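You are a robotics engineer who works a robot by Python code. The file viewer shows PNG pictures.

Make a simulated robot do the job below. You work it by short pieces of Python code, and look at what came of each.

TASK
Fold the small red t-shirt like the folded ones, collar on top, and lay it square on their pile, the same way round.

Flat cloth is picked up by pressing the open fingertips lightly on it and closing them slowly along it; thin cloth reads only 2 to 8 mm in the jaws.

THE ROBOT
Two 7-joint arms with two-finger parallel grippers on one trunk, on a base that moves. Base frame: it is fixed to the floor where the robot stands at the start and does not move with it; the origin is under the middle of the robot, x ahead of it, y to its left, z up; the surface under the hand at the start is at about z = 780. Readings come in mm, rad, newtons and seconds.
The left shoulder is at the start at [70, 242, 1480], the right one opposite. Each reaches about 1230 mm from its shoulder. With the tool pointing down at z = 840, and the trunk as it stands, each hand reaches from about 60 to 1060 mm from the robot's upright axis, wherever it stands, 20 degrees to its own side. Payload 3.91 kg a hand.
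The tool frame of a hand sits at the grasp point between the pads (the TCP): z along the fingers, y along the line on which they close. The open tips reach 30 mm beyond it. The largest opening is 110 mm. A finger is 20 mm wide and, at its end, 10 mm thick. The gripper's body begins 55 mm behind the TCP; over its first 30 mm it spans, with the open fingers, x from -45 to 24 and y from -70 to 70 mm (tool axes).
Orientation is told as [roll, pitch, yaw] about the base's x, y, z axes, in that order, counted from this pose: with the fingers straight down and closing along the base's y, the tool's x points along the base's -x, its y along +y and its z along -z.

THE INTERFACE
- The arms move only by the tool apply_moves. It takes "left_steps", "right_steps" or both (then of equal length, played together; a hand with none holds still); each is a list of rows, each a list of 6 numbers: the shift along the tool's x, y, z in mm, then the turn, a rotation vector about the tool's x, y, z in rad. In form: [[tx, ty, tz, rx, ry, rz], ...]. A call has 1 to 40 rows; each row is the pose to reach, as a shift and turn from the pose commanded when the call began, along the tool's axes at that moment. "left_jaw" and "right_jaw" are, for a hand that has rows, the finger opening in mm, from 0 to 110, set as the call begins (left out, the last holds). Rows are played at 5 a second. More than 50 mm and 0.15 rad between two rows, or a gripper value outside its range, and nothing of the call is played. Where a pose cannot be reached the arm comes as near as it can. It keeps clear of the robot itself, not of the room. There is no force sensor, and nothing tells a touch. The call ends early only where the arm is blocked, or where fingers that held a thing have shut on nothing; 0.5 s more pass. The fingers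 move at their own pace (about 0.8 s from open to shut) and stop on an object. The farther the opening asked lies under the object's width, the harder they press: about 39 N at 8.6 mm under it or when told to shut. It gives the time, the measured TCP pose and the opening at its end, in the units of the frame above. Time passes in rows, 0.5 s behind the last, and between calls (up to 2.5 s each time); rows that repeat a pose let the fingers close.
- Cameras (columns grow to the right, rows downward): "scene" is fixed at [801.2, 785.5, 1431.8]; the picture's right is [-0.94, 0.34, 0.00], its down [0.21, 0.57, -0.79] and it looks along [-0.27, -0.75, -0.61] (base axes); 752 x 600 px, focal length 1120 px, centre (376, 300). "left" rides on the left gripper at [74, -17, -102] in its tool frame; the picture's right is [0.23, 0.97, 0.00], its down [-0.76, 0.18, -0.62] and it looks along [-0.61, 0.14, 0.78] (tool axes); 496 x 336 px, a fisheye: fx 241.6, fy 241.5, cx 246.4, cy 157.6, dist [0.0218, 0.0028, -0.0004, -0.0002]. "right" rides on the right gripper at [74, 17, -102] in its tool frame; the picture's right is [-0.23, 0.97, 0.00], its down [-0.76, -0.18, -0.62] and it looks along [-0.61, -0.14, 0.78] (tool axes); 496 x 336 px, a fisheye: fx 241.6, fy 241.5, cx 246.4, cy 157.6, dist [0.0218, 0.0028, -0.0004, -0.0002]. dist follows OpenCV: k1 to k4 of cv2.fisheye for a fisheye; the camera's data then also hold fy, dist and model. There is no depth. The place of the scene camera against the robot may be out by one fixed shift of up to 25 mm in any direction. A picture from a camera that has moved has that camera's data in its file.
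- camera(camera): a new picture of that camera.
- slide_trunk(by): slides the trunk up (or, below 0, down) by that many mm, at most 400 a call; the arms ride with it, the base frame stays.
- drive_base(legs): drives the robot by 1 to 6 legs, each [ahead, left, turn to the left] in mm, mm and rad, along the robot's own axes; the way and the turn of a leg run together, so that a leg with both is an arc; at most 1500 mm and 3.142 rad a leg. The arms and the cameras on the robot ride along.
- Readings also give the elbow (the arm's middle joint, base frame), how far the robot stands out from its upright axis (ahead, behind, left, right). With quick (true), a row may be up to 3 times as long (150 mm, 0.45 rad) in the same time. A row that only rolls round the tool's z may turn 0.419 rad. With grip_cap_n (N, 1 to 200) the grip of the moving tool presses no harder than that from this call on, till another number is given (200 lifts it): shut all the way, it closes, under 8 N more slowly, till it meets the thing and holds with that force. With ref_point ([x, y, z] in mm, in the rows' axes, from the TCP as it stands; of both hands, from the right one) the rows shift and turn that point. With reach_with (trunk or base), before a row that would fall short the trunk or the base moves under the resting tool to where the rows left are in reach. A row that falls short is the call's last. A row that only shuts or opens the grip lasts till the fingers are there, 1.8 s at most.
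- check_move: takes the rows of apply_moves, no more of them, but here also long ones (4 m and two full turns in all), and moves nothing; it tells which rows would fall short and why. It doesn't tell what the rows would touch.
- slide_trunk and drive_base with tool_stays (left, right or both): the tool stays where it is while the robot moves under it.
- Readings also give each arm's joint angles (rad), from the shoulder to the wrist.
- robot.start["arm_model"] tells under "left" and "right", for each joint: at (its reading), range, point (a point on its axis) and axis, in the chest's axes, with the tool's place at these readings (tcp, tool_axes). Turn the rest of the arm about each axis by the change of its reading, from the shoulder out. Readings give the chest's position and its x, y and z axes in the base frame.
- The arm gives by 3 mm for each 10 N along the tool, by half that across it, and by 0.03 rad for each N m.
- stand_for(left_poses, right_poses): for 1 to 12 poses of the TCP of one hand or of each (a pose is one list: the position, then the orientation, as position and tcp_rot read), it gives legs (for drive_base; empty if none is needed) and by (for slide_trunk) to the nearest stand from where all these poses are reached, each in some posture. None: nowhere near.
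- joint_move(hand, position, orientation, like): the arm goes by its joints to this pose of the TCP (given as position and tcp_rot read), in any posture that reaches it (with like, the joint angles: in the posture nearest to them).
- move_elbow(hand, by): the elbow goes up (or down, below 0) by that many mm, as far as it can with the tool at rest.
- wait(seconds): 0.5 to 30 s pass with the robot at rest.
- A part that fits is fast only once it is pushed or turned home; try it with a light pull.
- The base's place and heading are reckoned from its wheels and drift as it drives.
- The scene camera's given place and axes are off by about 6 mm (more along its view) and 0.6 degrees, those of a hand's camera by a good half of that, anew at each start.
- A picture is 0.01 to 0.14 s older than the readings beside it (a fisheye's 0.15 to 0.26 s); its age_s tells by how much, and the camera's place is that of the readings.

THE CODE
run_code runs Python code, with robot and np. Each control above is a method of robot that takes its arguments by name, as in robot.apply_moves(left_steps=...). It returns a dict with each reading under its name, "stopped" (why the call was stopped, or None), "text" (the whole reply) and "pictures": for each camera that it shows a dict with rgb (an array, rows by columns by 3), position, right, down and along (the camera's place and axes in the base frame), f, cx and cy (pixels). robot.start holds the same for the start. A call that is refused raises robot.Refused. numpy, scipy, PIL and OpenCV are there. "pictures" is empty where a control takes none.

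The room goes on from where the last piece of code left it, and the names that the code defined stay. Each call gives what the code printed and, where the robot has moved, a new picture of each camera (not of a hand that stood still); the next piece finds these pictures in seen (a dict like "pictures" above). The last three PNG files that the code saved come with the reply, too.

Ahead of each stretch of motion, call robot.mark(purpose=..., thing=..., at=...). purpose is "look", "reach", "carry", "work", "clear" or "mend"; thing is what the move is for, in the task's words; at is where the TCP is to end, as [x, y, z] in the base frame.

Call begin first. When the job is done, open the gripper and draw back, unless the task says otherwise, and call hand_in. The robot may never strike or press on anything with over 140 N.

Request:
begin()

```text
The code runs in /workdir/runs/start0.
time: 0.0
left_position: [559.5, 527.7, 1043.0]
left_tcp_rot: [-0.002, 0.0, 0.0]
left_gripper_width: 110.0
left_joint angles: [-0.044, 1.147, -0.171, 2.046, 1.093, -1.576, 0.499]
left_elbow: [97.0, 733.0, 1251.0]
right_position: [769.1, -59.8, 998.6]
right_tcp_rot: [-0.002, 0.002, 0.0]
right_gripper_width: 110.0
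right_joint angles: [0.449, 0.042, -0.384, 1.628, 0.223, -2.018, 0.433]
right_elbow: [336.0, -252.0, 1008.0]
trunk travel left (down, up): [-925.0, 15.0]
robot x, y, heading: [-1.0, 0.2, 0.001]
stands out: [830.0, 270.0, 840.0, 320.0]
chest position: [10.3, 6.1, 1479.6]
chest axes: [[1.0, 0.0, -0.0069], [0.0, 1.0, -0.0041], [0.0069, 0.0041, 1.0]]
at 0 s; pictures: scene, right, left
```

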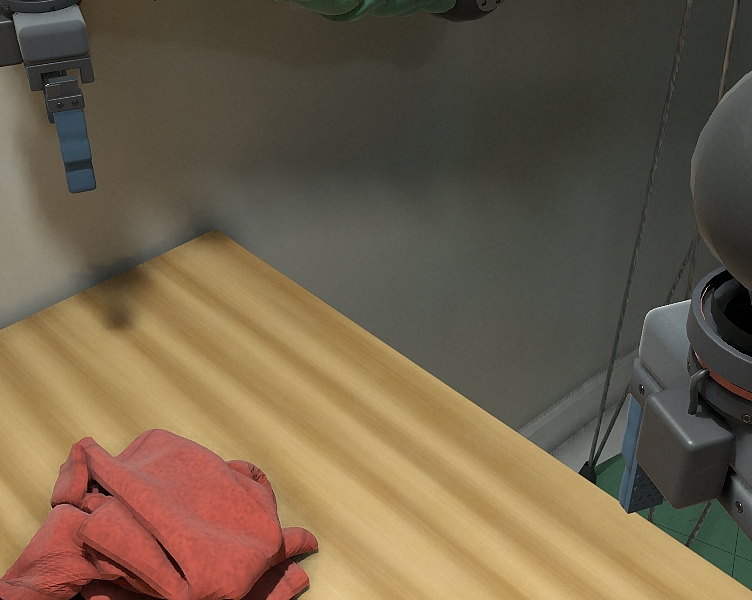

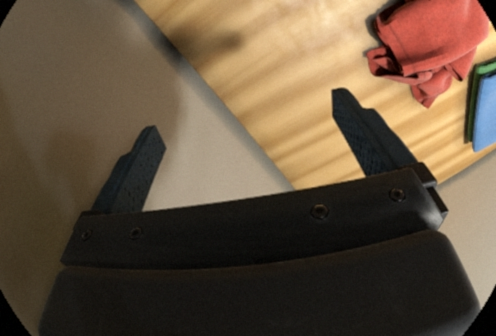

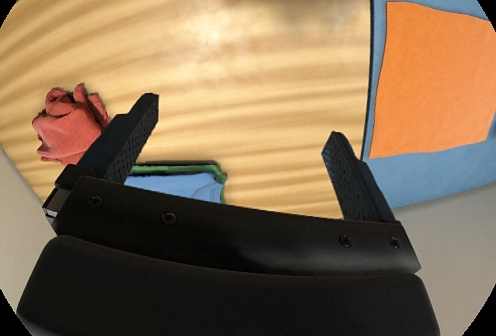

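```python
import numpy as np, cv2
from PIL import Image
print(robot.start.keys())
for k,v in robot.start.items():
    if k not in ('pictures','text'): print(k,v)
for n,p in robot.start['pictures'].items():
    print(n,{k:v for k,v in p.items() if k!='rgb'})
    Image.fromarray(p['rgb']).resize((p['rgb'].shape[1]*2,p['rgb'].shape[0]*2),Image.LANCZOS).save(f'start_{n}.png')
```

```text
dict_keys(['stopped', 'text', 'time', 'left_position', 'left_tcp_rot', 'left_gripper_width', 'left_joint angles', 'left_elbow', 'right_position', 'right_tcp_rot', 'right_gripper_width', 'right_joint angles', 'right_elbow', 'trunk travel left (down, up)', 'robot x, y, heading', 'stands out', 'chest position', 'chest axes', 'pictures', 'arm_model'])
stopped None
time 0.0
left_position [559.5, 527.7, 1043.0]
left_tcp_rot [-0.002, 0.0, 0.0]
left_gripper_width 110.0
left_joint angles [-0.044, 1.147, -0.171, 2.046, 1.093, -1.576, 0.499]
left_elbow [97.0, 733.0, 1251.0]
right_position [769.1, -59.8, 998.6]
right_tcp_rot [-0.002, 0.002, 0.0]
right_gripper_width 110.0
right_joint angles [0.449, 0.042, -0.384, 1.628, 0.223, -2.018, 0.433]
right_elbow [336.0, -252.0, 1008.0]
trunk travel left (down, up) [-925.0, 15.0]
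robot x, y, heading [-1.0, 0.2, 0.001]
stands out [830.0, 270.0, 840.0, 320.0]
chest position [10.3, 6.1, 1479.6]
chest axes [[1.0, 0.0, -0.0069], [0.0, 1.0, -0.0041], [0.0069, 0.0041, 1.0]]
arm_model {'left': {'at': [-0.04363, 1.14755, -0.17122, 2.045, 1.0924, -1.57673, 0.49916], 'range': [[-1.15192, 2.96706], [-0.40143, 2.56563], [-2.56563, 2.56563], [0.03491, 2.51327], [-2.86234, 2.86234], [-2.00713, 2.00713], [-3.00197, 3.00197]], 'point': [[59.7, 149.8, 1.8], [59.7, 236.4, 2.1], [57.3, 384.6, -63.9], [87.9, 727.8, -225.0], [244.2, 680.3, -239.2], [542.2, 517.8, -234.0], [543.0, 518.2, -289.0]], 'axis': [[0.0, -1.0, -0.0041], [0.9993, 0.0002, -0.0366], [0.0151, -0.9134, 0.4068], [-0.2032, -0.4011, -0.8932], [-0.8778, 0.4787, -0.0152], [-0.4786, -0.878, -0.0123], [-0.0141, -0.0063, 0.9999]], 'slides': [False, False, False, False, False, False, False], 'tcp': [544.9, 519.1, -424.0], 'tool_axes': [[-0.9999, -0.0001, -0.0141], [-0.0001, 1.0, 0.0063], [0.0141, 0.0063, -0.9999]]}, 'right': {'at': [0.44907, 0.04259, -0.3845, 1.62752, 0.2227, -2.01812, 0.43232], 'range': [[-1.15192, 2.96706], [-0.40143, 2.56563], [-2.56563, 2.56563], [0.03491, 2.51327], [-2.86234, 2.86234], [-2.00713, 2.00713], [-3.00197, 3.00197]], 'point': [[59.7, -161.9, 0.5], [59.7, -248.6, 0.1], [131.1, -254.9, -145.4], [328.8, -255.8, -470.4], [476.7, -196.5, -431.6], [752.7, -69.3, -280.4], [753.4, -68.9, -335.4]], 'axis': [[0.0, -1.0, -0.0041], [-0.8978, 0.0018, -0.4403], [0.4399, -0.0389, -0.8972], [0.3195, -0.9269, 0.1968], [0.813, 0.3748, 0.4456], [0.4191, -0.9079, -0.0009], [0.0128, 0.007, -0.9999]], 'slides': [False, False, False, False, False, False, False], 'tcp': [755.1, -68.0, -470.3], 'tool_axes': [[-0.9999, -0.0001, -0.0128], [-0.0002, 1.0, 0.007], [0.0128, 0.007, -0.9999]]}}
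scene {'position': array([ 801.2,  785.5, 1431.8]), 'right': array([-0.9401,  0.341 ,  0.    ]), 'down': array([ 0.2077,  0.5727, -0.793 ]), 'along': array([-0.2704, -0.7455, -0.6092]), 'f': 1119.6, 'cx': 376.0, 'cy': 300.0, 'age_s': 0.088}
right {'position': array([ 695.3,  -41.4, 1099.9]), 'right': array([ 0.2273,  0.9739, -0.0013]), 'down': array([ 0.7621, -0.177 ,  0.6228]), 'along': array([ 0.6063, -0.1425, -0.7823]), 'f': 241.6, 'cx': 246.4, 'cy': 157.6, 'fy': 241.5, 'dist': array([ 0.0218,  0.0028, -0.0004, -0.0002]), 'model': 'fisheye', 'age_s': 0.189}
left {'position': array([ 485.4,  511.7, 1145.4]), 'right': array([-0.2272,  0.9738, -0.0018]), 'down': array([0.7614, 0.1788, 0.6232]), 'along': array([ 0.6073,  0.1403, -0.7821]), 'f': 241.6, 'cx': 246.4, 'cy': 157.6, 'fy': 241.5, 'dist': array([ 0.0218,  0.0028, -0.0004, -0.0002]), 'model': 'fisheye', 'age_s': 0.184}
at 0 s; pictures: start_scene.png, start_right.png, start_left.png
```

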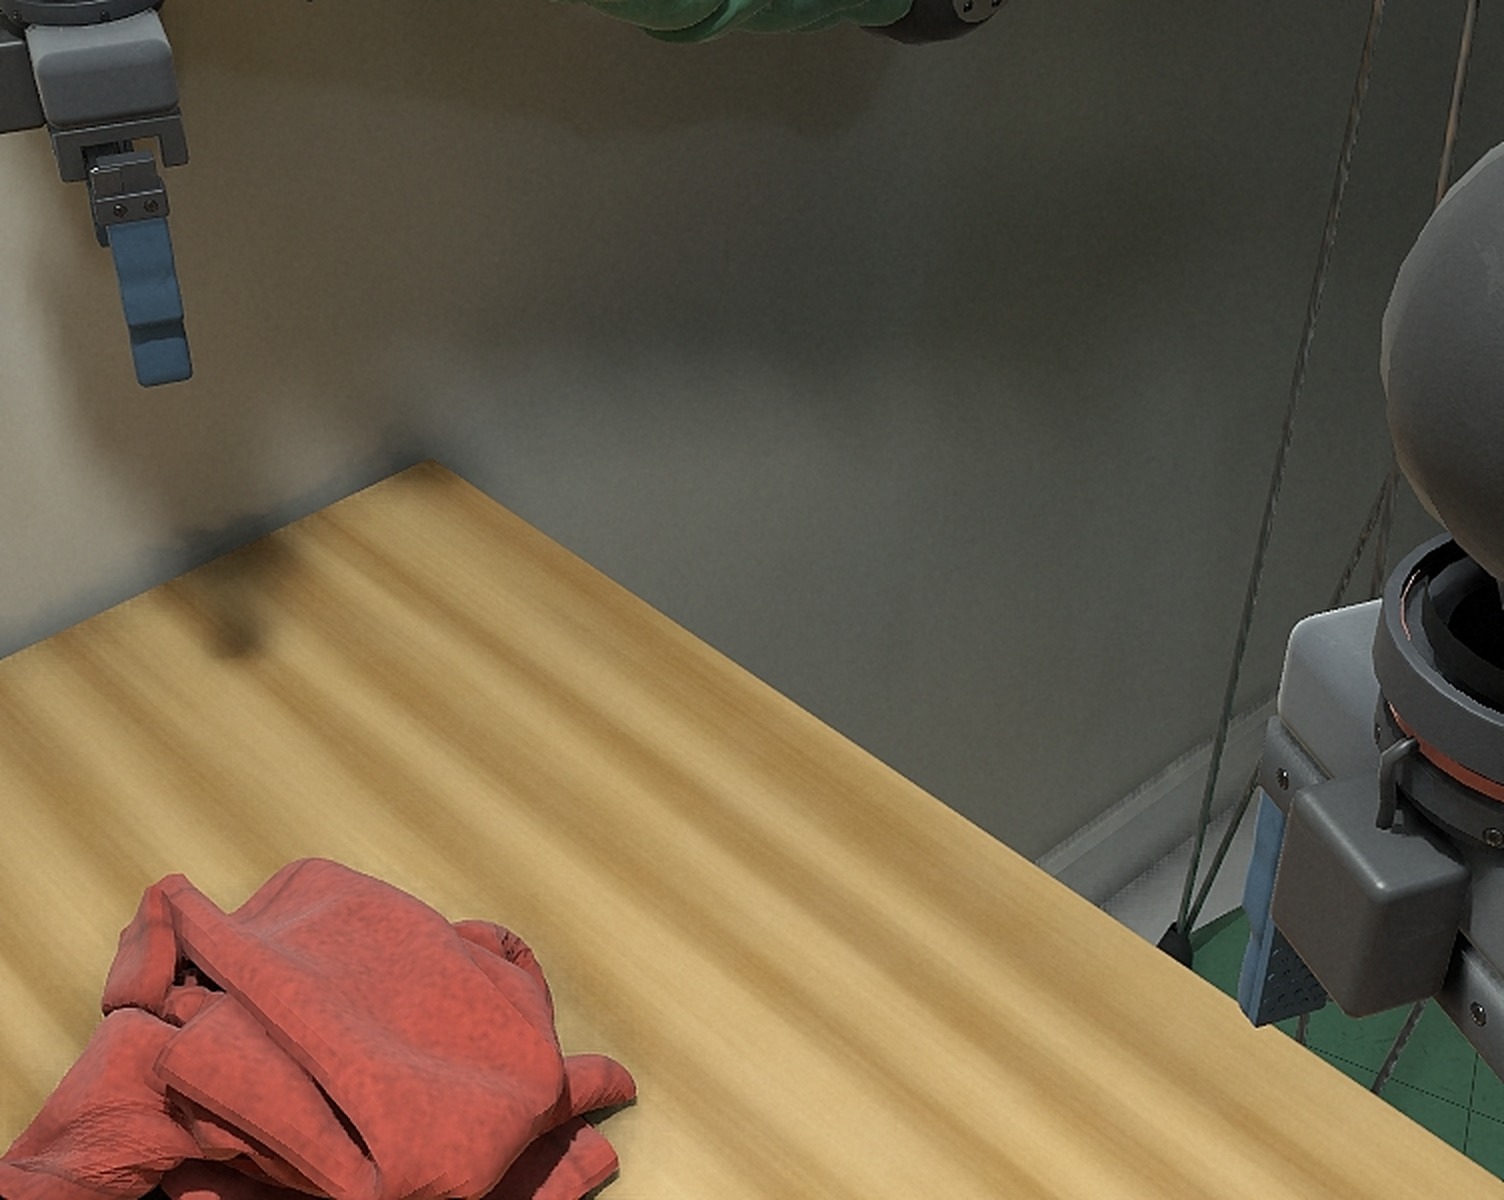

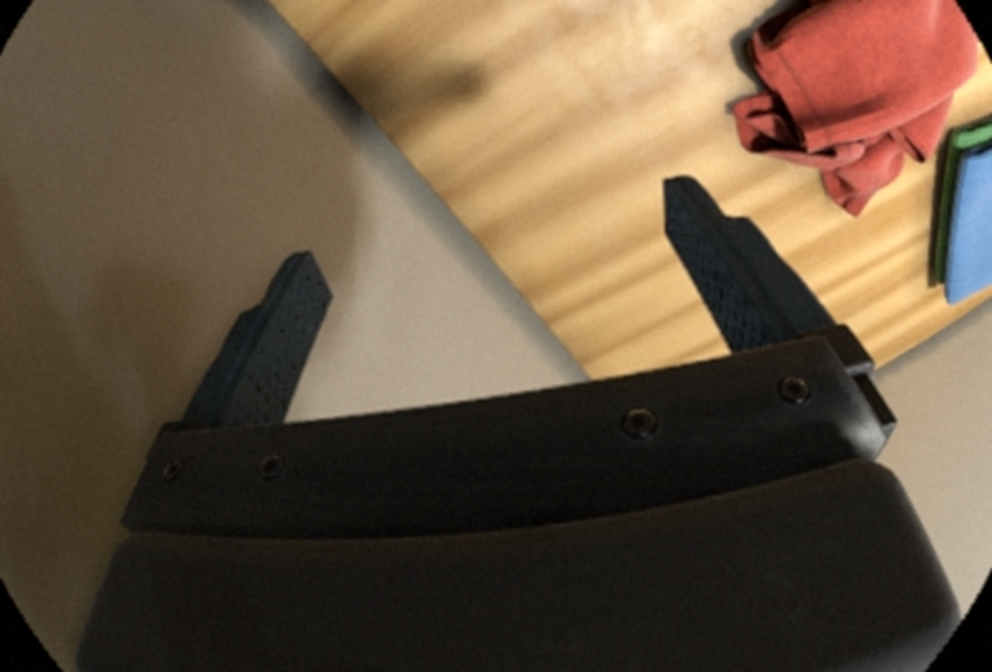

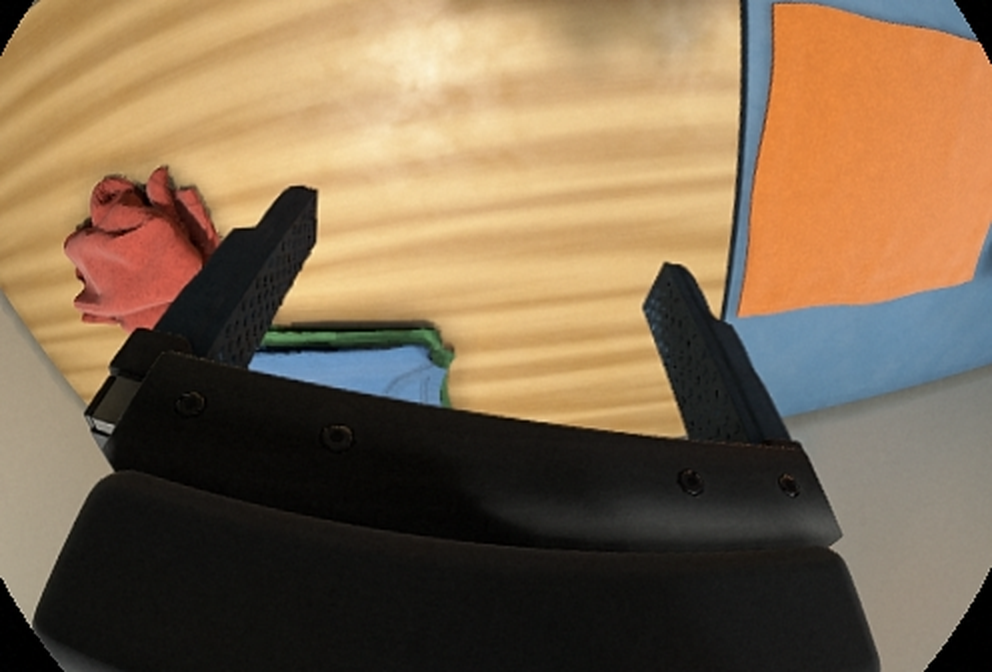

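```python
from scipy.spatial.transform import Rotation as Rot
from PIL import ImageDraw
def proj(p,P):
    P=np.asarray(P,float); d=P-p['position']
    x=d@p['right'];y=d@p['down'];z=d@p['along']
    if p.get('model')=='fisheye':
        r=np.hypot(x,y);th=np.arctan2(r,z);k=p['dist']
        td=th*(1+k[0]*th**2+k[1]*th**4+k[2]*th**6+k[3]*th**8)
        s=td/np.maximum(r,1e-9)
        u=p['cx']+p['f']*x*s; v=p['cy']+p['fy']*y*s
        u=np.where(th<1.45,u,-1e4)
        return np.stack([u,v],-1)
    u=p['cx']+p['f']*x/z; v=p['cy']+p['f']*y/z
    return np.stack([np.where(z>0,u,-1e4),v],-1)
def ray(p,u,v):
    if p.get('model')=='fisheye':
        a=(u-p['cx'])/p['f'];b=(v-p['cy'])/p['fy'];td=np.hypot(a,b);k=p['dist'];th=td
        for _ in range(20): th=td/(1+k[0]*th**2+k[1]*th**4+k[2]*th**6+k[3]*th**8)
        s=np.sin(th)/max(td,1e-9)
        d=p['right']*a*s+p['down']*b*s+p['along']*np.cos(th)
    else:
        d=p['right']*(u-p['cx'])/p['f']+p['down']*(v-p['cy'])/p['f']+p['along']
    return d/np.linalg.norm(d)
def hit(p,u,v,z=780):
    d=ray(p,u,v);return p['position']+d*(z-p['position'][2])/d[2]
def tri(obs):
    A=np.zeros((3,3));b=np.zeros(3)
    for p,u,v in obs:
        d=ray(p,u,v);M=np.eye(3)-np.outer(d,d);A+=M;b+=M@p['position']
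    X=np.linalg.solve(A,b)
    return X,[float(np.linalg.norm(np.cross(X-p['position'],ray(p,u,v)))) for p,u,v in obs]
def ortho(p,xr=(300,1200),yr=(-300,1100),z=780,s=1.0,grid=100,name=None):
    # picture up = +x, picture left = +y
    xs=np.arange(xr[1],xr[0],-1/s);ys=np.arange(yr[1],yr[0],-1/s)
    X,Y=np.meshgrid(xs,ys,indexing='ij')
    uv=proj(p,np.stack([X,Y,np.full_like(X,z)],-1)).astype(np.float32)
    im=cv2.remap(p['rgb'],uv[...,0],uv[...,1],cv2.INTER_CUBIC)
    I=Image.fromarray(im)
    if grid:
        D=ImageDraw.Draw(I,'RGBA')
        for x in range(int(np.ceil(xr[0]/grid))*grid,int(xr[1])+1,grid):
            D.line([(0,(xr[1]-x)*s),(I.width,(xr[1]-x)*s)],fill=(0,255,255,70));D.text((2,(xr[1]-x)*s),str(x),fill=(255,255,255))
        for y in range(int(np.ceil(yr[0]/grid))*grid,int(yr[1])+1,grid):
            D.line([((yr[1]-y)*s,0),((yr[1]-y)*s,I.height)],fill=(0,255,255,70));D.text(((yr[1]-y)*s+2,2),str(y),fill=(255,255,255))
    if name:I.save(name)
    return I
S0=robot.start['pictures']
for n in S0: ortho(S0[n],name=f'o_{n}.png')
```

```text
at 0 s; pictures: o_scene.png, o_right.png, o_left.png
```

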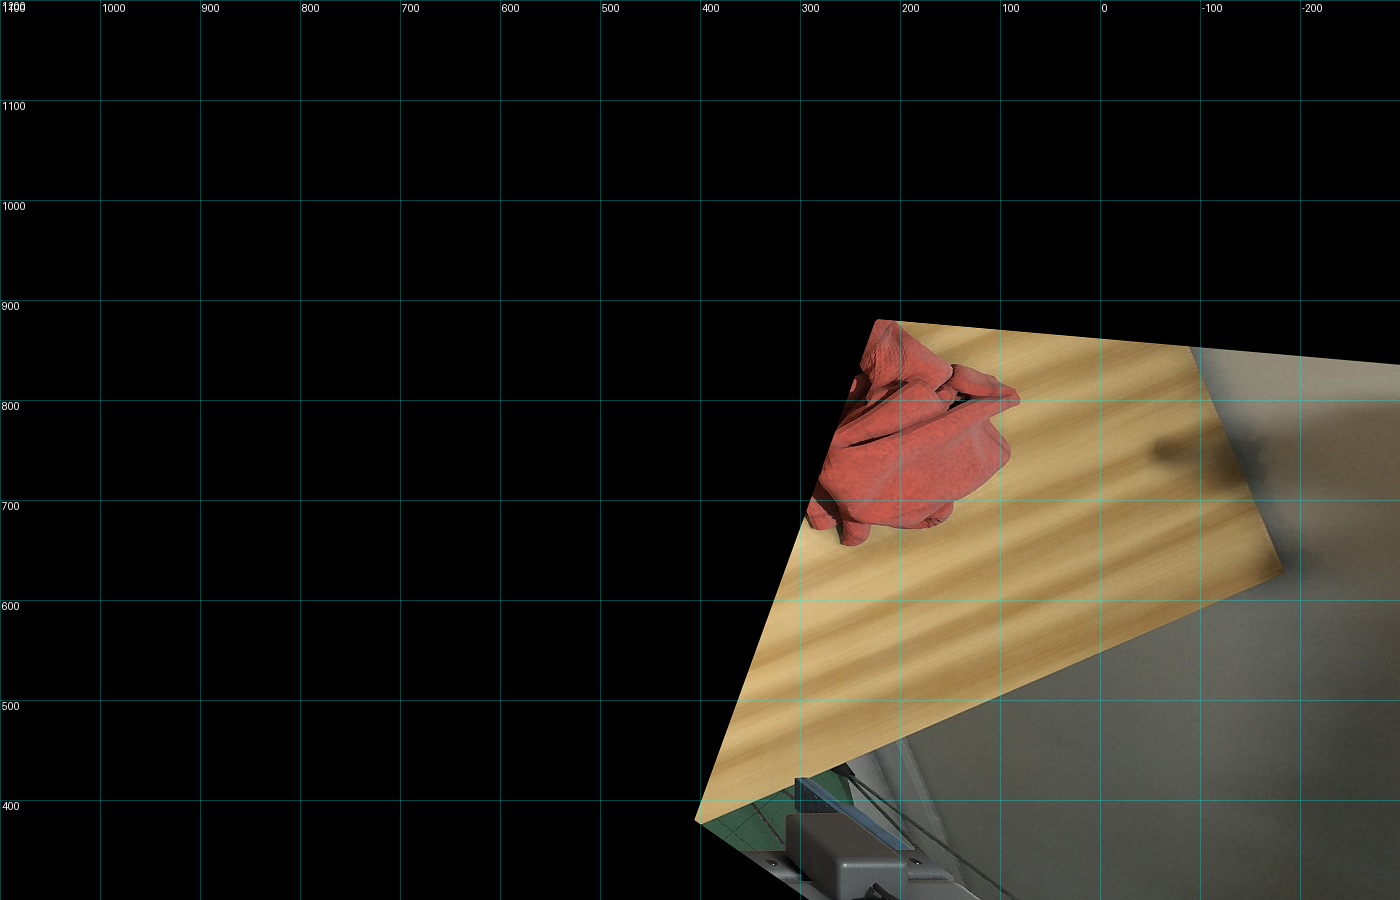

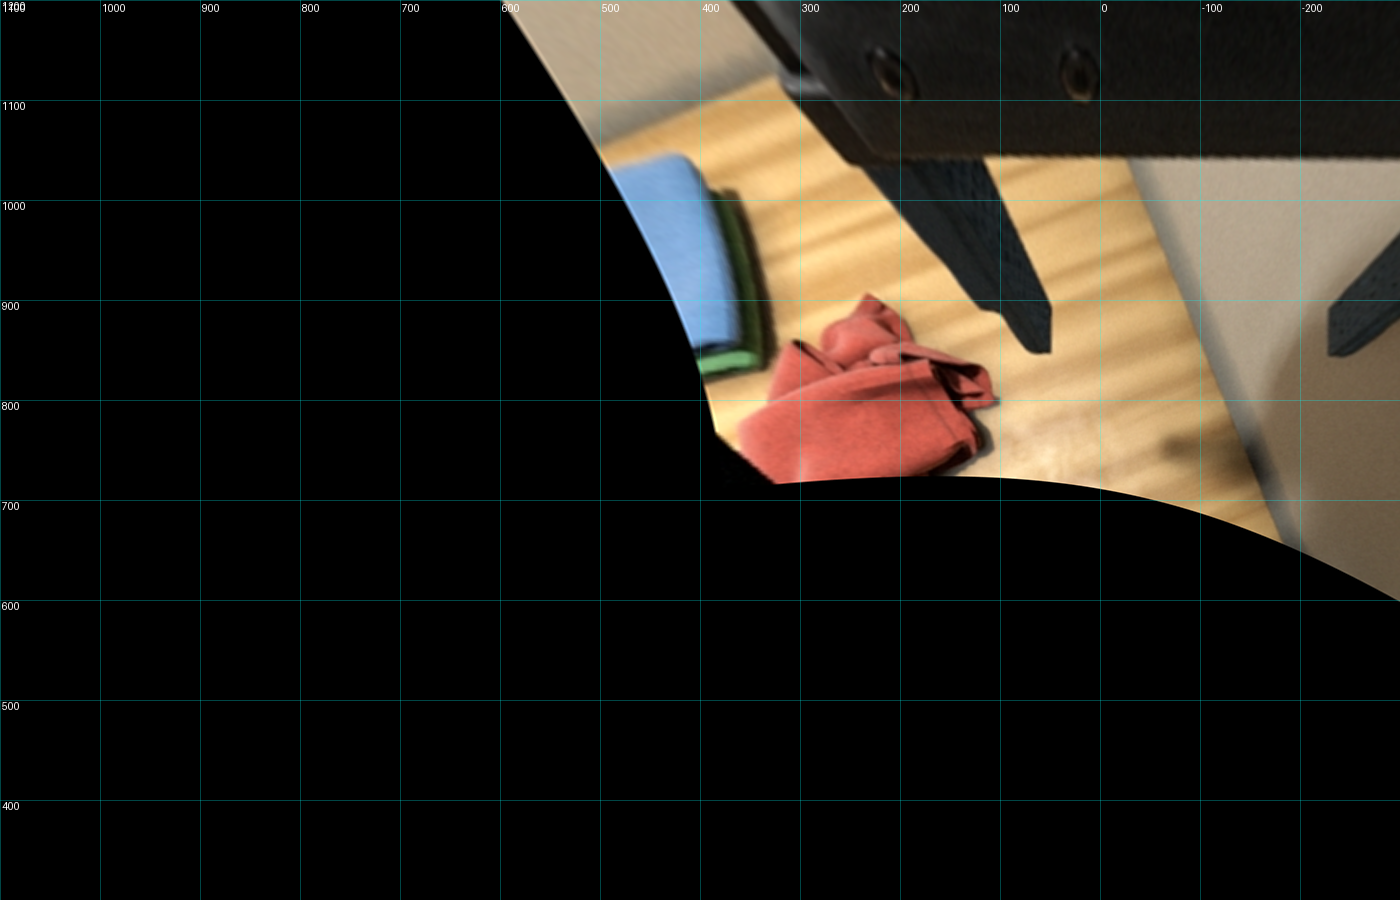

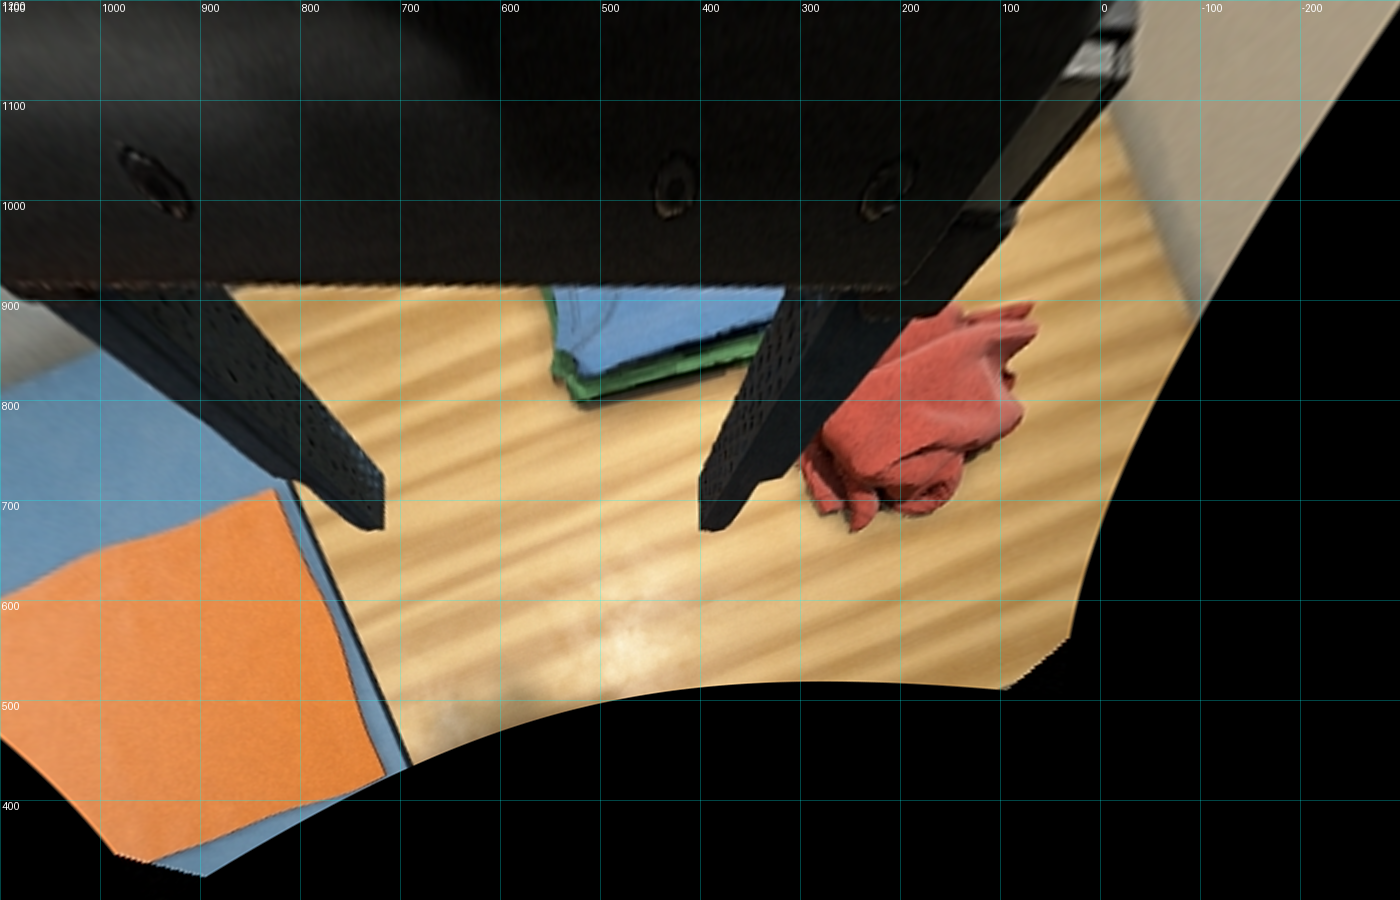

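```python
sc=S0['scene']
print('table corner',hit(sc,215,230),'front edge',hit(sc,752,597),hit(sc,500,421),'right edge',hit(sc,0,329))
for uv in [(600,462),(615,456),(560,455),(630,385),(520,430),(630,352)]:
    print(uv,hit(sc,*uv,z=0),hit(sc,*uv,z=80))
l=S0['left'];r=S0['right']
print('back edge L',hit(l,340,219),hit(l,395,208),hit(l,490,184))
print('back edge R',hit(r,440,187),hit(r,494,156))
print('right edge R',hit(r,135,0),hit(r,293,189))
print('blue edge',hit(l,371,2),hit(l,362,158))
def avg(cam,n=6):
    ps=[robot.camera(camera=cam)['pictures'][cam] for _ in range(n)]
    p=dict(ps[-1]);p['rgb']=np.clip(np.mean([q['rgb'].astype(float) for q in ps],0)+.5,0,255).astype(np.uint8);return p
def crop(p,box,s,name,gamma=1.0):
    a=p['rgb'][box[1]:box[3],box[0]:box[2]]
    a=(255*(a/255.)**gamma).astype(np.uint8)
    I=Image.fromarray(a).resize((int(a.shape[1]*s),int(a.shape[0]*s)),Image.BICUBIC)
    if name:I.save(name)
    return I
A0={n:avg(n) for n in S0}
crop(A0['scene'],(0,400,340,600),4,'a.png')
crop(A0['right'],(340,0,496,170),6,'b.png')
crop(A0['left'],(20,70,250,220),6,'c.png')
print(robot.camera(camera='scene').get('time'))
```

```text
table corner [ 628.59065247 -181.61632553  780.        ] front edge [378.8777518  404.50328134 780.        ] [470.96545341 179.7208329  780.        ] right edge [853.67354769 -89.29193904 780.        ]
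(600, 462) [ -46.14871523 -390.11077192    0.        ] [   1.19581419 -324.4250185    80.        ]
(615, 456) [ -78.424149   -394.06954039    0.        ] [ -29.27627086 -328.16259582   80.        ]
(560, 455) [  12.30783529 -429.60951136    0.        ] [  56.38617946 -361.71681621   80.        ]
(630, 385) [-199.61765696 -550.59321902    0.        ] [-143.69824603 -475.94071341   80.        ]
(520, 430) [  51.49396023 -511.27424858    0.        ] [  93.38282961 -438.81864033   80.        ]
(630, 352) [-249.39545431 -636.34500997    0.        ] [-190.69477241 -556.90123235   80.        ]
back edge L [914.92859751 865.59333338 780.        ] [ 848.60408634 1016.54564291  780.        ] [ 693.07137044 1394.08038577  780.        ]
back edge R [1139.42726754  339.5791901   780.        ] [1080.99857645  516.44471632  780.        ]
right edge R [ 658.00775594 -180.4537206   780.        ] [1038.72939879  -29.90235437  780.        ]
blue edge [437.37528829 690.74190714 780.        ] [715.09027753 812.0529618  780.        ]
None
at 0 s; pictures: a.png, b.png, c.png
```

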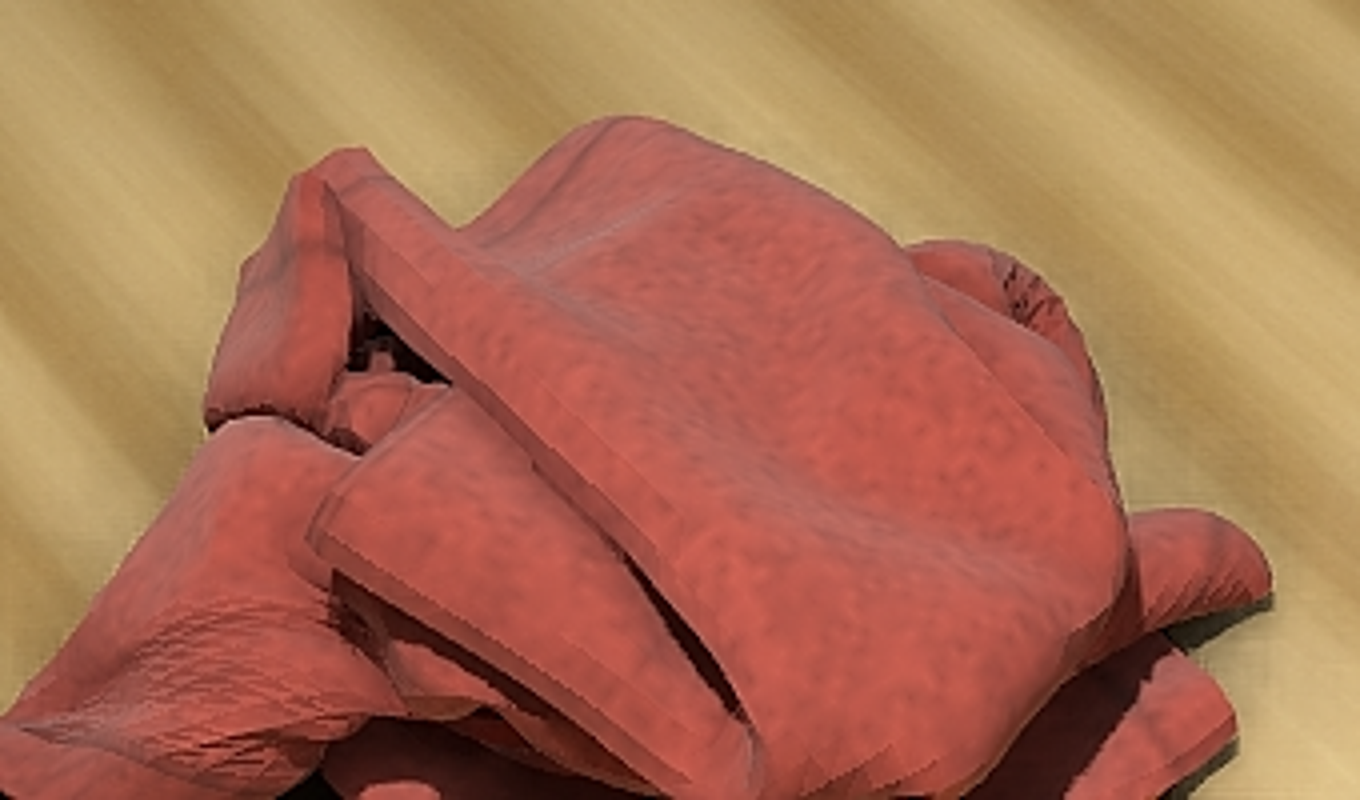

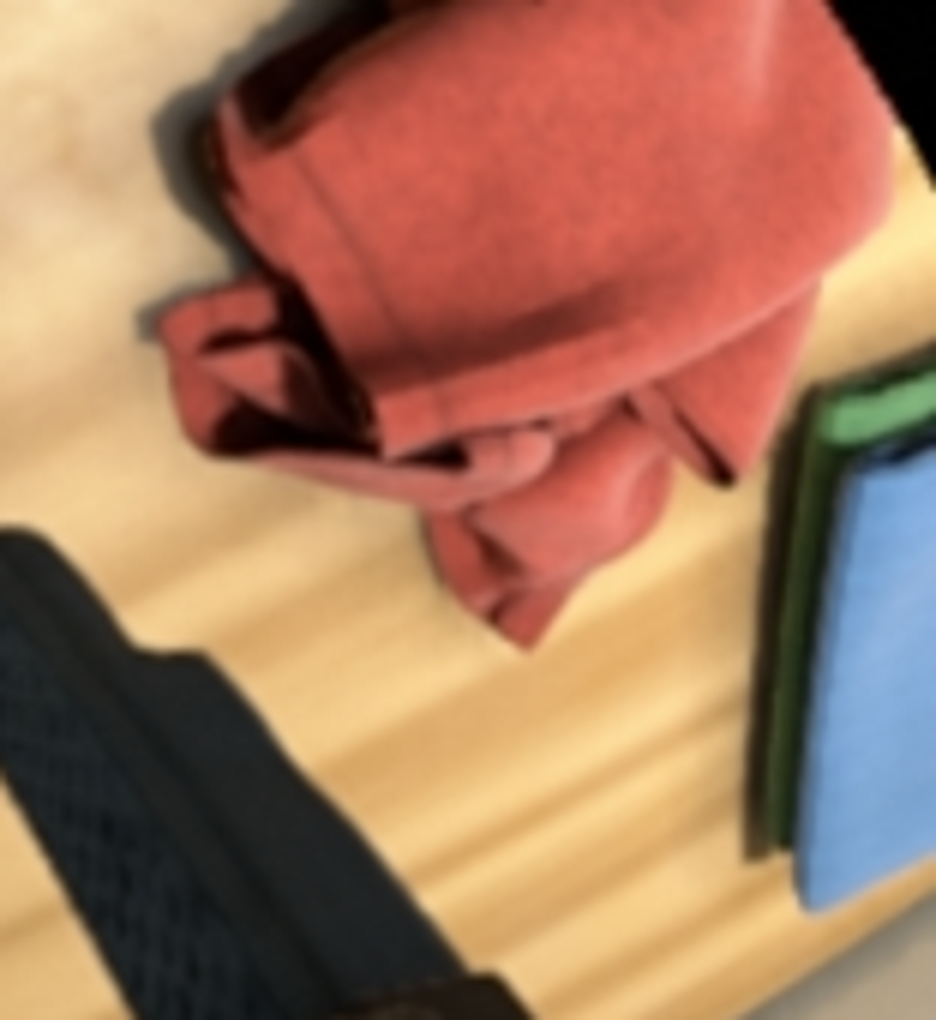

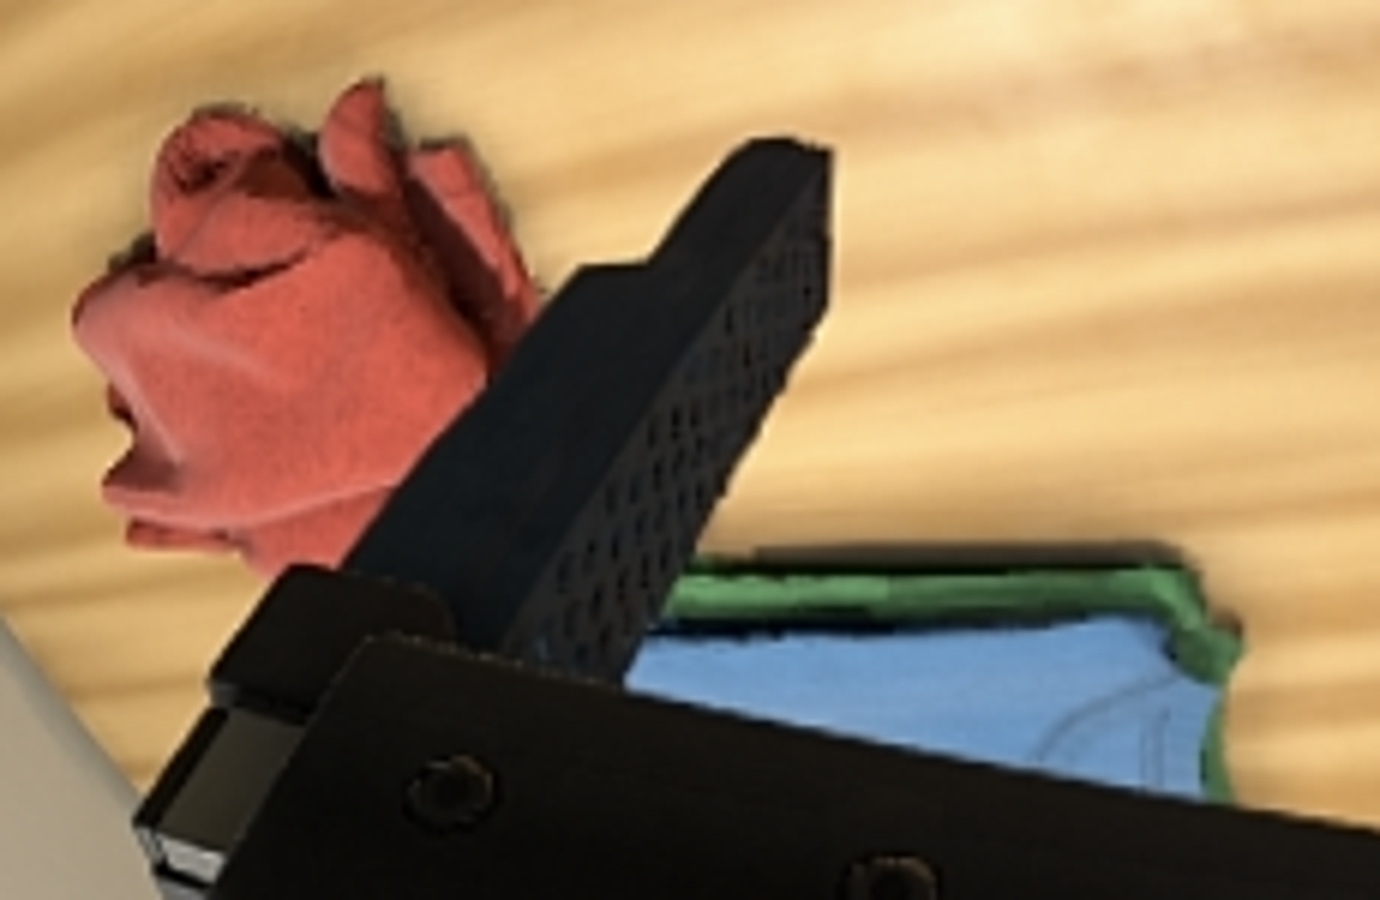

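```python
from scipy.spatial.transform import Slerp
from scipy.interpolate import PchipInterpolator
TH=np.radians(23.0);O=np.array([629.,-182,0]);RT=Rot.from_euler('z',TH).as_matrix()
def W(u,v=None,z=None):
    p=np.array(u,float) if v is None else np.array([u,v,z],float)
    return p@RT.T+O
def T(P): return (np.asarray(P,float)-O)@RT
R0=np.diag([-1.,1,-1])
def Rm(rpy): return Rot.from_euler('xyz',rpy).as_matrix()@R0
def rpy(R): return Rot.from_matrix(R@R0).as_euler('xyz')
def RTab(roll=0,pitch=0,yaw=0): return RT@Rm(np.radians([roll,pitch,yaw]))
last=dict(robot.start)
cmd={h:(np.array(last[h+'_position']),Rm(last[h+'_tcp_rot'])) for h in('left','right')}
def sync(h=None):
    for k in ([h] if h else ('left','right')): cmd[k]=(np.array(last[k+'_position']),Rm(last[k+'_tcp_rot']))
def report(r):
    for k,v in r.items():
        if k not in('pictures','text'): last[k]=v
    s=f"t={last['time']} stopped={r.get('stopped')}"
    for h in('left','right'):
        s+=f"\n {h}: T{np.round(T(last[h+'_position']),1)} rpyT{np.round(np.degrees(rpy(RT.T@Rm(last[h+'_tcp_rot']))),1)} w={last[h+'_gripper_width']} err={np.round((np.array(last[h+'_position'])-cmd[h][0])@RT,1)} elbowT{np.round(T(last[h+'_elbow']))} q={np.round(last[h+'_joint angles'],2)}"
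    print(s)
def dense(h,wps,m=60,start=None):
    st=start or cmd[h]
    P=[st[0]]+[np.array(w[0],float) for w in wps];Rs=[st[1]]
    for w in wps: Rs.append(Rs[-1] if w[1] is None else w[1])
    k=np.arange(len(P));t=np.linspace(0,k[-1],m*k[-1]+1)
    P=np.array(P)
    pos=np.stack([np.interp(t,k,P[:,i]) for i in range(3)],1)
    return t,pos,Slerp(k,Rot.from_matrix(np.array(Rs)))(t)
def plan(left=None,right=None,step=40,rstep=0.12,rnd=0,ease=True,hold=0):
    D={h:dense(h,w) for h,w in(('left',left),('right',right)) if w}
    if rnd:
        from scipy.ndimage import uniform_filter1d
        for h in D:
            t,pos,R=D[h];n=int(rnd*60)|1
            ext=np.concatenate([2*pos[0]-pos[n:0:-1],pos,2*pos[-1]-pos[-2:-n-2:-1]])
            D[h]=(t,uniform_filter1d(ext,n,axis=0)[n:-n],R)
    c=0
    for h,(t,pos,R) in D.items():
        c=np.maximum(c,np.maximum(np.linalg.norm(np.diff(pos,axis=0),axis=1)/step,(R[:-1].inv()*R[1:]).magnitude()/rstep))
    s=np.concatenate([[0],np.cumsum(c+1e-9)]);L=s[-1]
    if ease and L>1.5:
        n=int(np.ceil(L+1));w=np.ones(n);w[0]=w[-1]=.5
    else:
        n=max(1,int(np.ceil(L)));w=np.ones(n)
    ss=np.cumsum(w)/w.sum()*L
    out={}
    for h,(t,pos,R) in D.items():
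        tt=np.clip(np.interp(ss,s,t),0,t[-1])
        pp=np.stack([np.interp(tt,t,pos[:,i]) for i in range(3)],1);RR=Slerp(t,R)(tt).as_matrix()
        out[h]=[(pp[i],RR[i]) for i in range(n)]+[(pp[-1],RR[-1])]*hold
    return out
def rows(h,poses):
    p0,Q=cmd[h]
    return [[float(x) for x in np.r_[Q.T@(p-p0),Rot.from_matrix(Q.T@R).as_rotvec()]] for p,R in poses]
def check(pl):
    kw={}
    for h in pl:
        ps=pl[h]
        if len(ps)>40: ps=[ps[i] for i in np.linspace(0,len(ps)-1,40).astype(int)]
        kw[h+'_steps']=rows(h,ps)
    r=robot.check_move(**kw);print(len(ps),'rows:',r['text']);return r
def play(pl,lj=None,rj=None,quiet=False,**kw):
    n=len(next(iter(pl.values())))
    for i in range(0,n,40):
        a={h+'_steps':rows(h,pl[h][i:i+40]) for h in pl}
        if i==0:
            if lj is not None:a['left_jaw']=lj
            if rj is not None:a['right_jaw']=rj
        r=robot.apply_moves(**a,**kw)
        for h in pl: cmd[h]=pl[h][i:i+40][-1]
        if r['stopped']:
            print(r['text']);report(r);sync();raise RuntimeError('stopped')
    if quiet:
        for k,v in r.items():
            if k not in('pictures','text'): last[k]=v
    else: report(r)
    return r
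def orthoT(p,ur=(-50,700),vr=(-50,950),z=780,s=1.3,grid=50,name=None,gamma=1.0):
    us=np.arange(ur[1],ur[0],-1/s);vs=np.arange(vr[1],vr[0],-1/s)
    U,V=np.meshgrid(us,vs,indexing='ij')
    uv=proj(p,W(np.stack([U,V,np.full_like(U,z)],-1))).astype(np.float32)
    im=cv2.remap(p['rgb'],uv[...,0],uv[...,1],cv2.INTER_CUBIC)
    I=Image.fromarray((255*(im/255.)**gamma).astype(np.uint8))
    if grid:
        D=ImageDraw.Draw(I,'RGBA')
        for x in range(int(np.ceil(ur[0]/grid))*grid,int(ur[1])+1,grid):
            D.line([(0,(ur[1]-x)*s),(I.width,(ur[1]-x)*s)],fill=(0,255,255,55));D.text((2,(ur[1]-x)*s),str(x),fill=(255,255,255))
        for y in range(int(np.ceil(vr[0]/grid))*grid,int(vr[1])+1,grid):
            D.line([((vr[1]-y)*s,0),((vr[1]-y)*s,I.height)],fill=(0,255,255,55));D.text(((vr[1]-y)*s+2,2),str(y),fill=(255,255,255))
    if name:I.save(name)
    return I
CAM={}
for h in('left','right'):
    p0,Q=cmd[h];p=S0[h]
    CAM[h]={'position':Q.T@(p['position']-p0),**{k:Q.T@p[k] for k in('right','down','along')}}
def vcam(h,pos,R):
    p={k:v for k,v in S0[h].items()}
    p['position']=pos+R@CAM[h]['position']
    for k in('right','down','along'):p[k]=R@CAM[h][k]
    return p
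def vview(h,pos,R,pts):
    p=vcam(h,pos,R);g=S0[h]['rgb'].max(2)
    for n,P in pts.items():
        u,v=proj(p,W(P));ok=0<=u<496 and 0<=v<336 and g[int(v),int(u)]>70
        print('  ',n,round(float(u)),round(float(v)),'ok' if ok else 'HIDDEN')
report(robot.start)
X,e=tri([(sc,85,439),(S0['right'],404.2,75),(S0['left'],37.5,152.5)]);print('hem corner',T(X),e)
pts={'floor1':(-500,750,0),'floor2':(-500,1000,0),'floor3':(-800,900,0),'floor4':(-250,950,0),'pileA':(400,380,810),'pileB':(600,380,810),'pileC':(400,580,810),'pileD':(600,580,810)}
for pos,R in [((120,440,1100),RTab(0,0,90)),((150,480,1100),RTab(0,10,80))]:
    print(pos);vview('left',W(pos),R,pts)
    r_=check(plan(left=[(W(pos),R)]))
print(r_.keys())
```

```text
t=0.0 stopped=None
 left: T[ 213.3  680.4 1043. ] rpyT[ -0.1   0.  -23. ] w=110.0 err=[0. 0. 0.] elbowT[-132. 1050. 1251.] q=[-0.04  1.15 -0.17  2.05  1.09 -1.58  0.5 ]
 right: T[176.7  57.7 998.6] rpyT[ -0.1   0.1 -23. ] w=110.0 err=[0. 0. 0.] elbowT[-297.   50. 1008.] q=[ 0.45  0.04 -0.38  1.63  0.22 -2.02  0.43]
hem corner [289.99889799 224.1893905  836.66872434] [8.466971107252592, 6.184197955713139, 2.8909100658819455]
(120, 440, 1100)
   floor1 341 96 ok
   floor2 325 132 ok
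   floor3 371 130 ok
   floor4 289 116 ok
   pileA 88 -13 HIDDEN
   pileB 11 -6 HIDDEN
   pileC 90 92 ok
   pileD 22 84 ok
18 rows: every row is in reach
(150, 480, 1100)
   floor1 351 108 ok
   floor2 343 147 HIDDEN
   floor3 387 135 ok
   floor4 305 138 ok
   pileA 96 18 ok
   pileB 20 37 ok
   pileC 108 125 ok
   pileD 36 127 ok
17 rows: every row is in reach
dict_keys(['stopped', 'text', 'every row is in reach', 'pictures'])
at 0 s; pictures: scene
```

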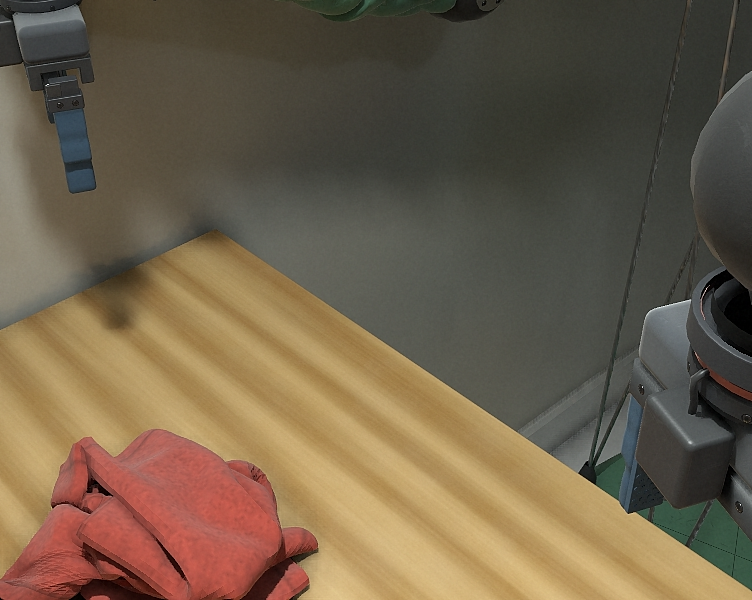

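```python
tg=W(170,450,1100)
robot.mark(purpose='look',thing='the pile of folded shirts and the floor beside the robot',at=tg.tolist())
r=play(plan(left=[(tg,RTab(0,10,70))],step=45,rstep=.14))
pL=avg('left',4)
crop(pL,(0,0,496,336),3,'a.png',gamma=.7)
orthoT(pL,z=810,name='b.png')
```

```text
t=3.8 stopped=None
 left: T[ 168.7  449.1 1101.7] rpyT[-0.1 10.  69.9] w=110.0 err=[-1.3 -0.9  1.7] elbowT[ -45.  908. 1145.] q=[ 0.36  0.84 -0.46  2.14  1.1  -1.78  2.42]
 right: T[176.6  58.  998.4] rpyT[ -0.1   0.1 -23. ] w=110.0 err=[-0.1  0.3 -0.2] elbowT[-297.   51. 1008.] q=[ 0.45  0.04 -0.39  1.63  0.22 -2.02  0.44]
at 4 s; pictures: scene, left, a.png, b.png
```

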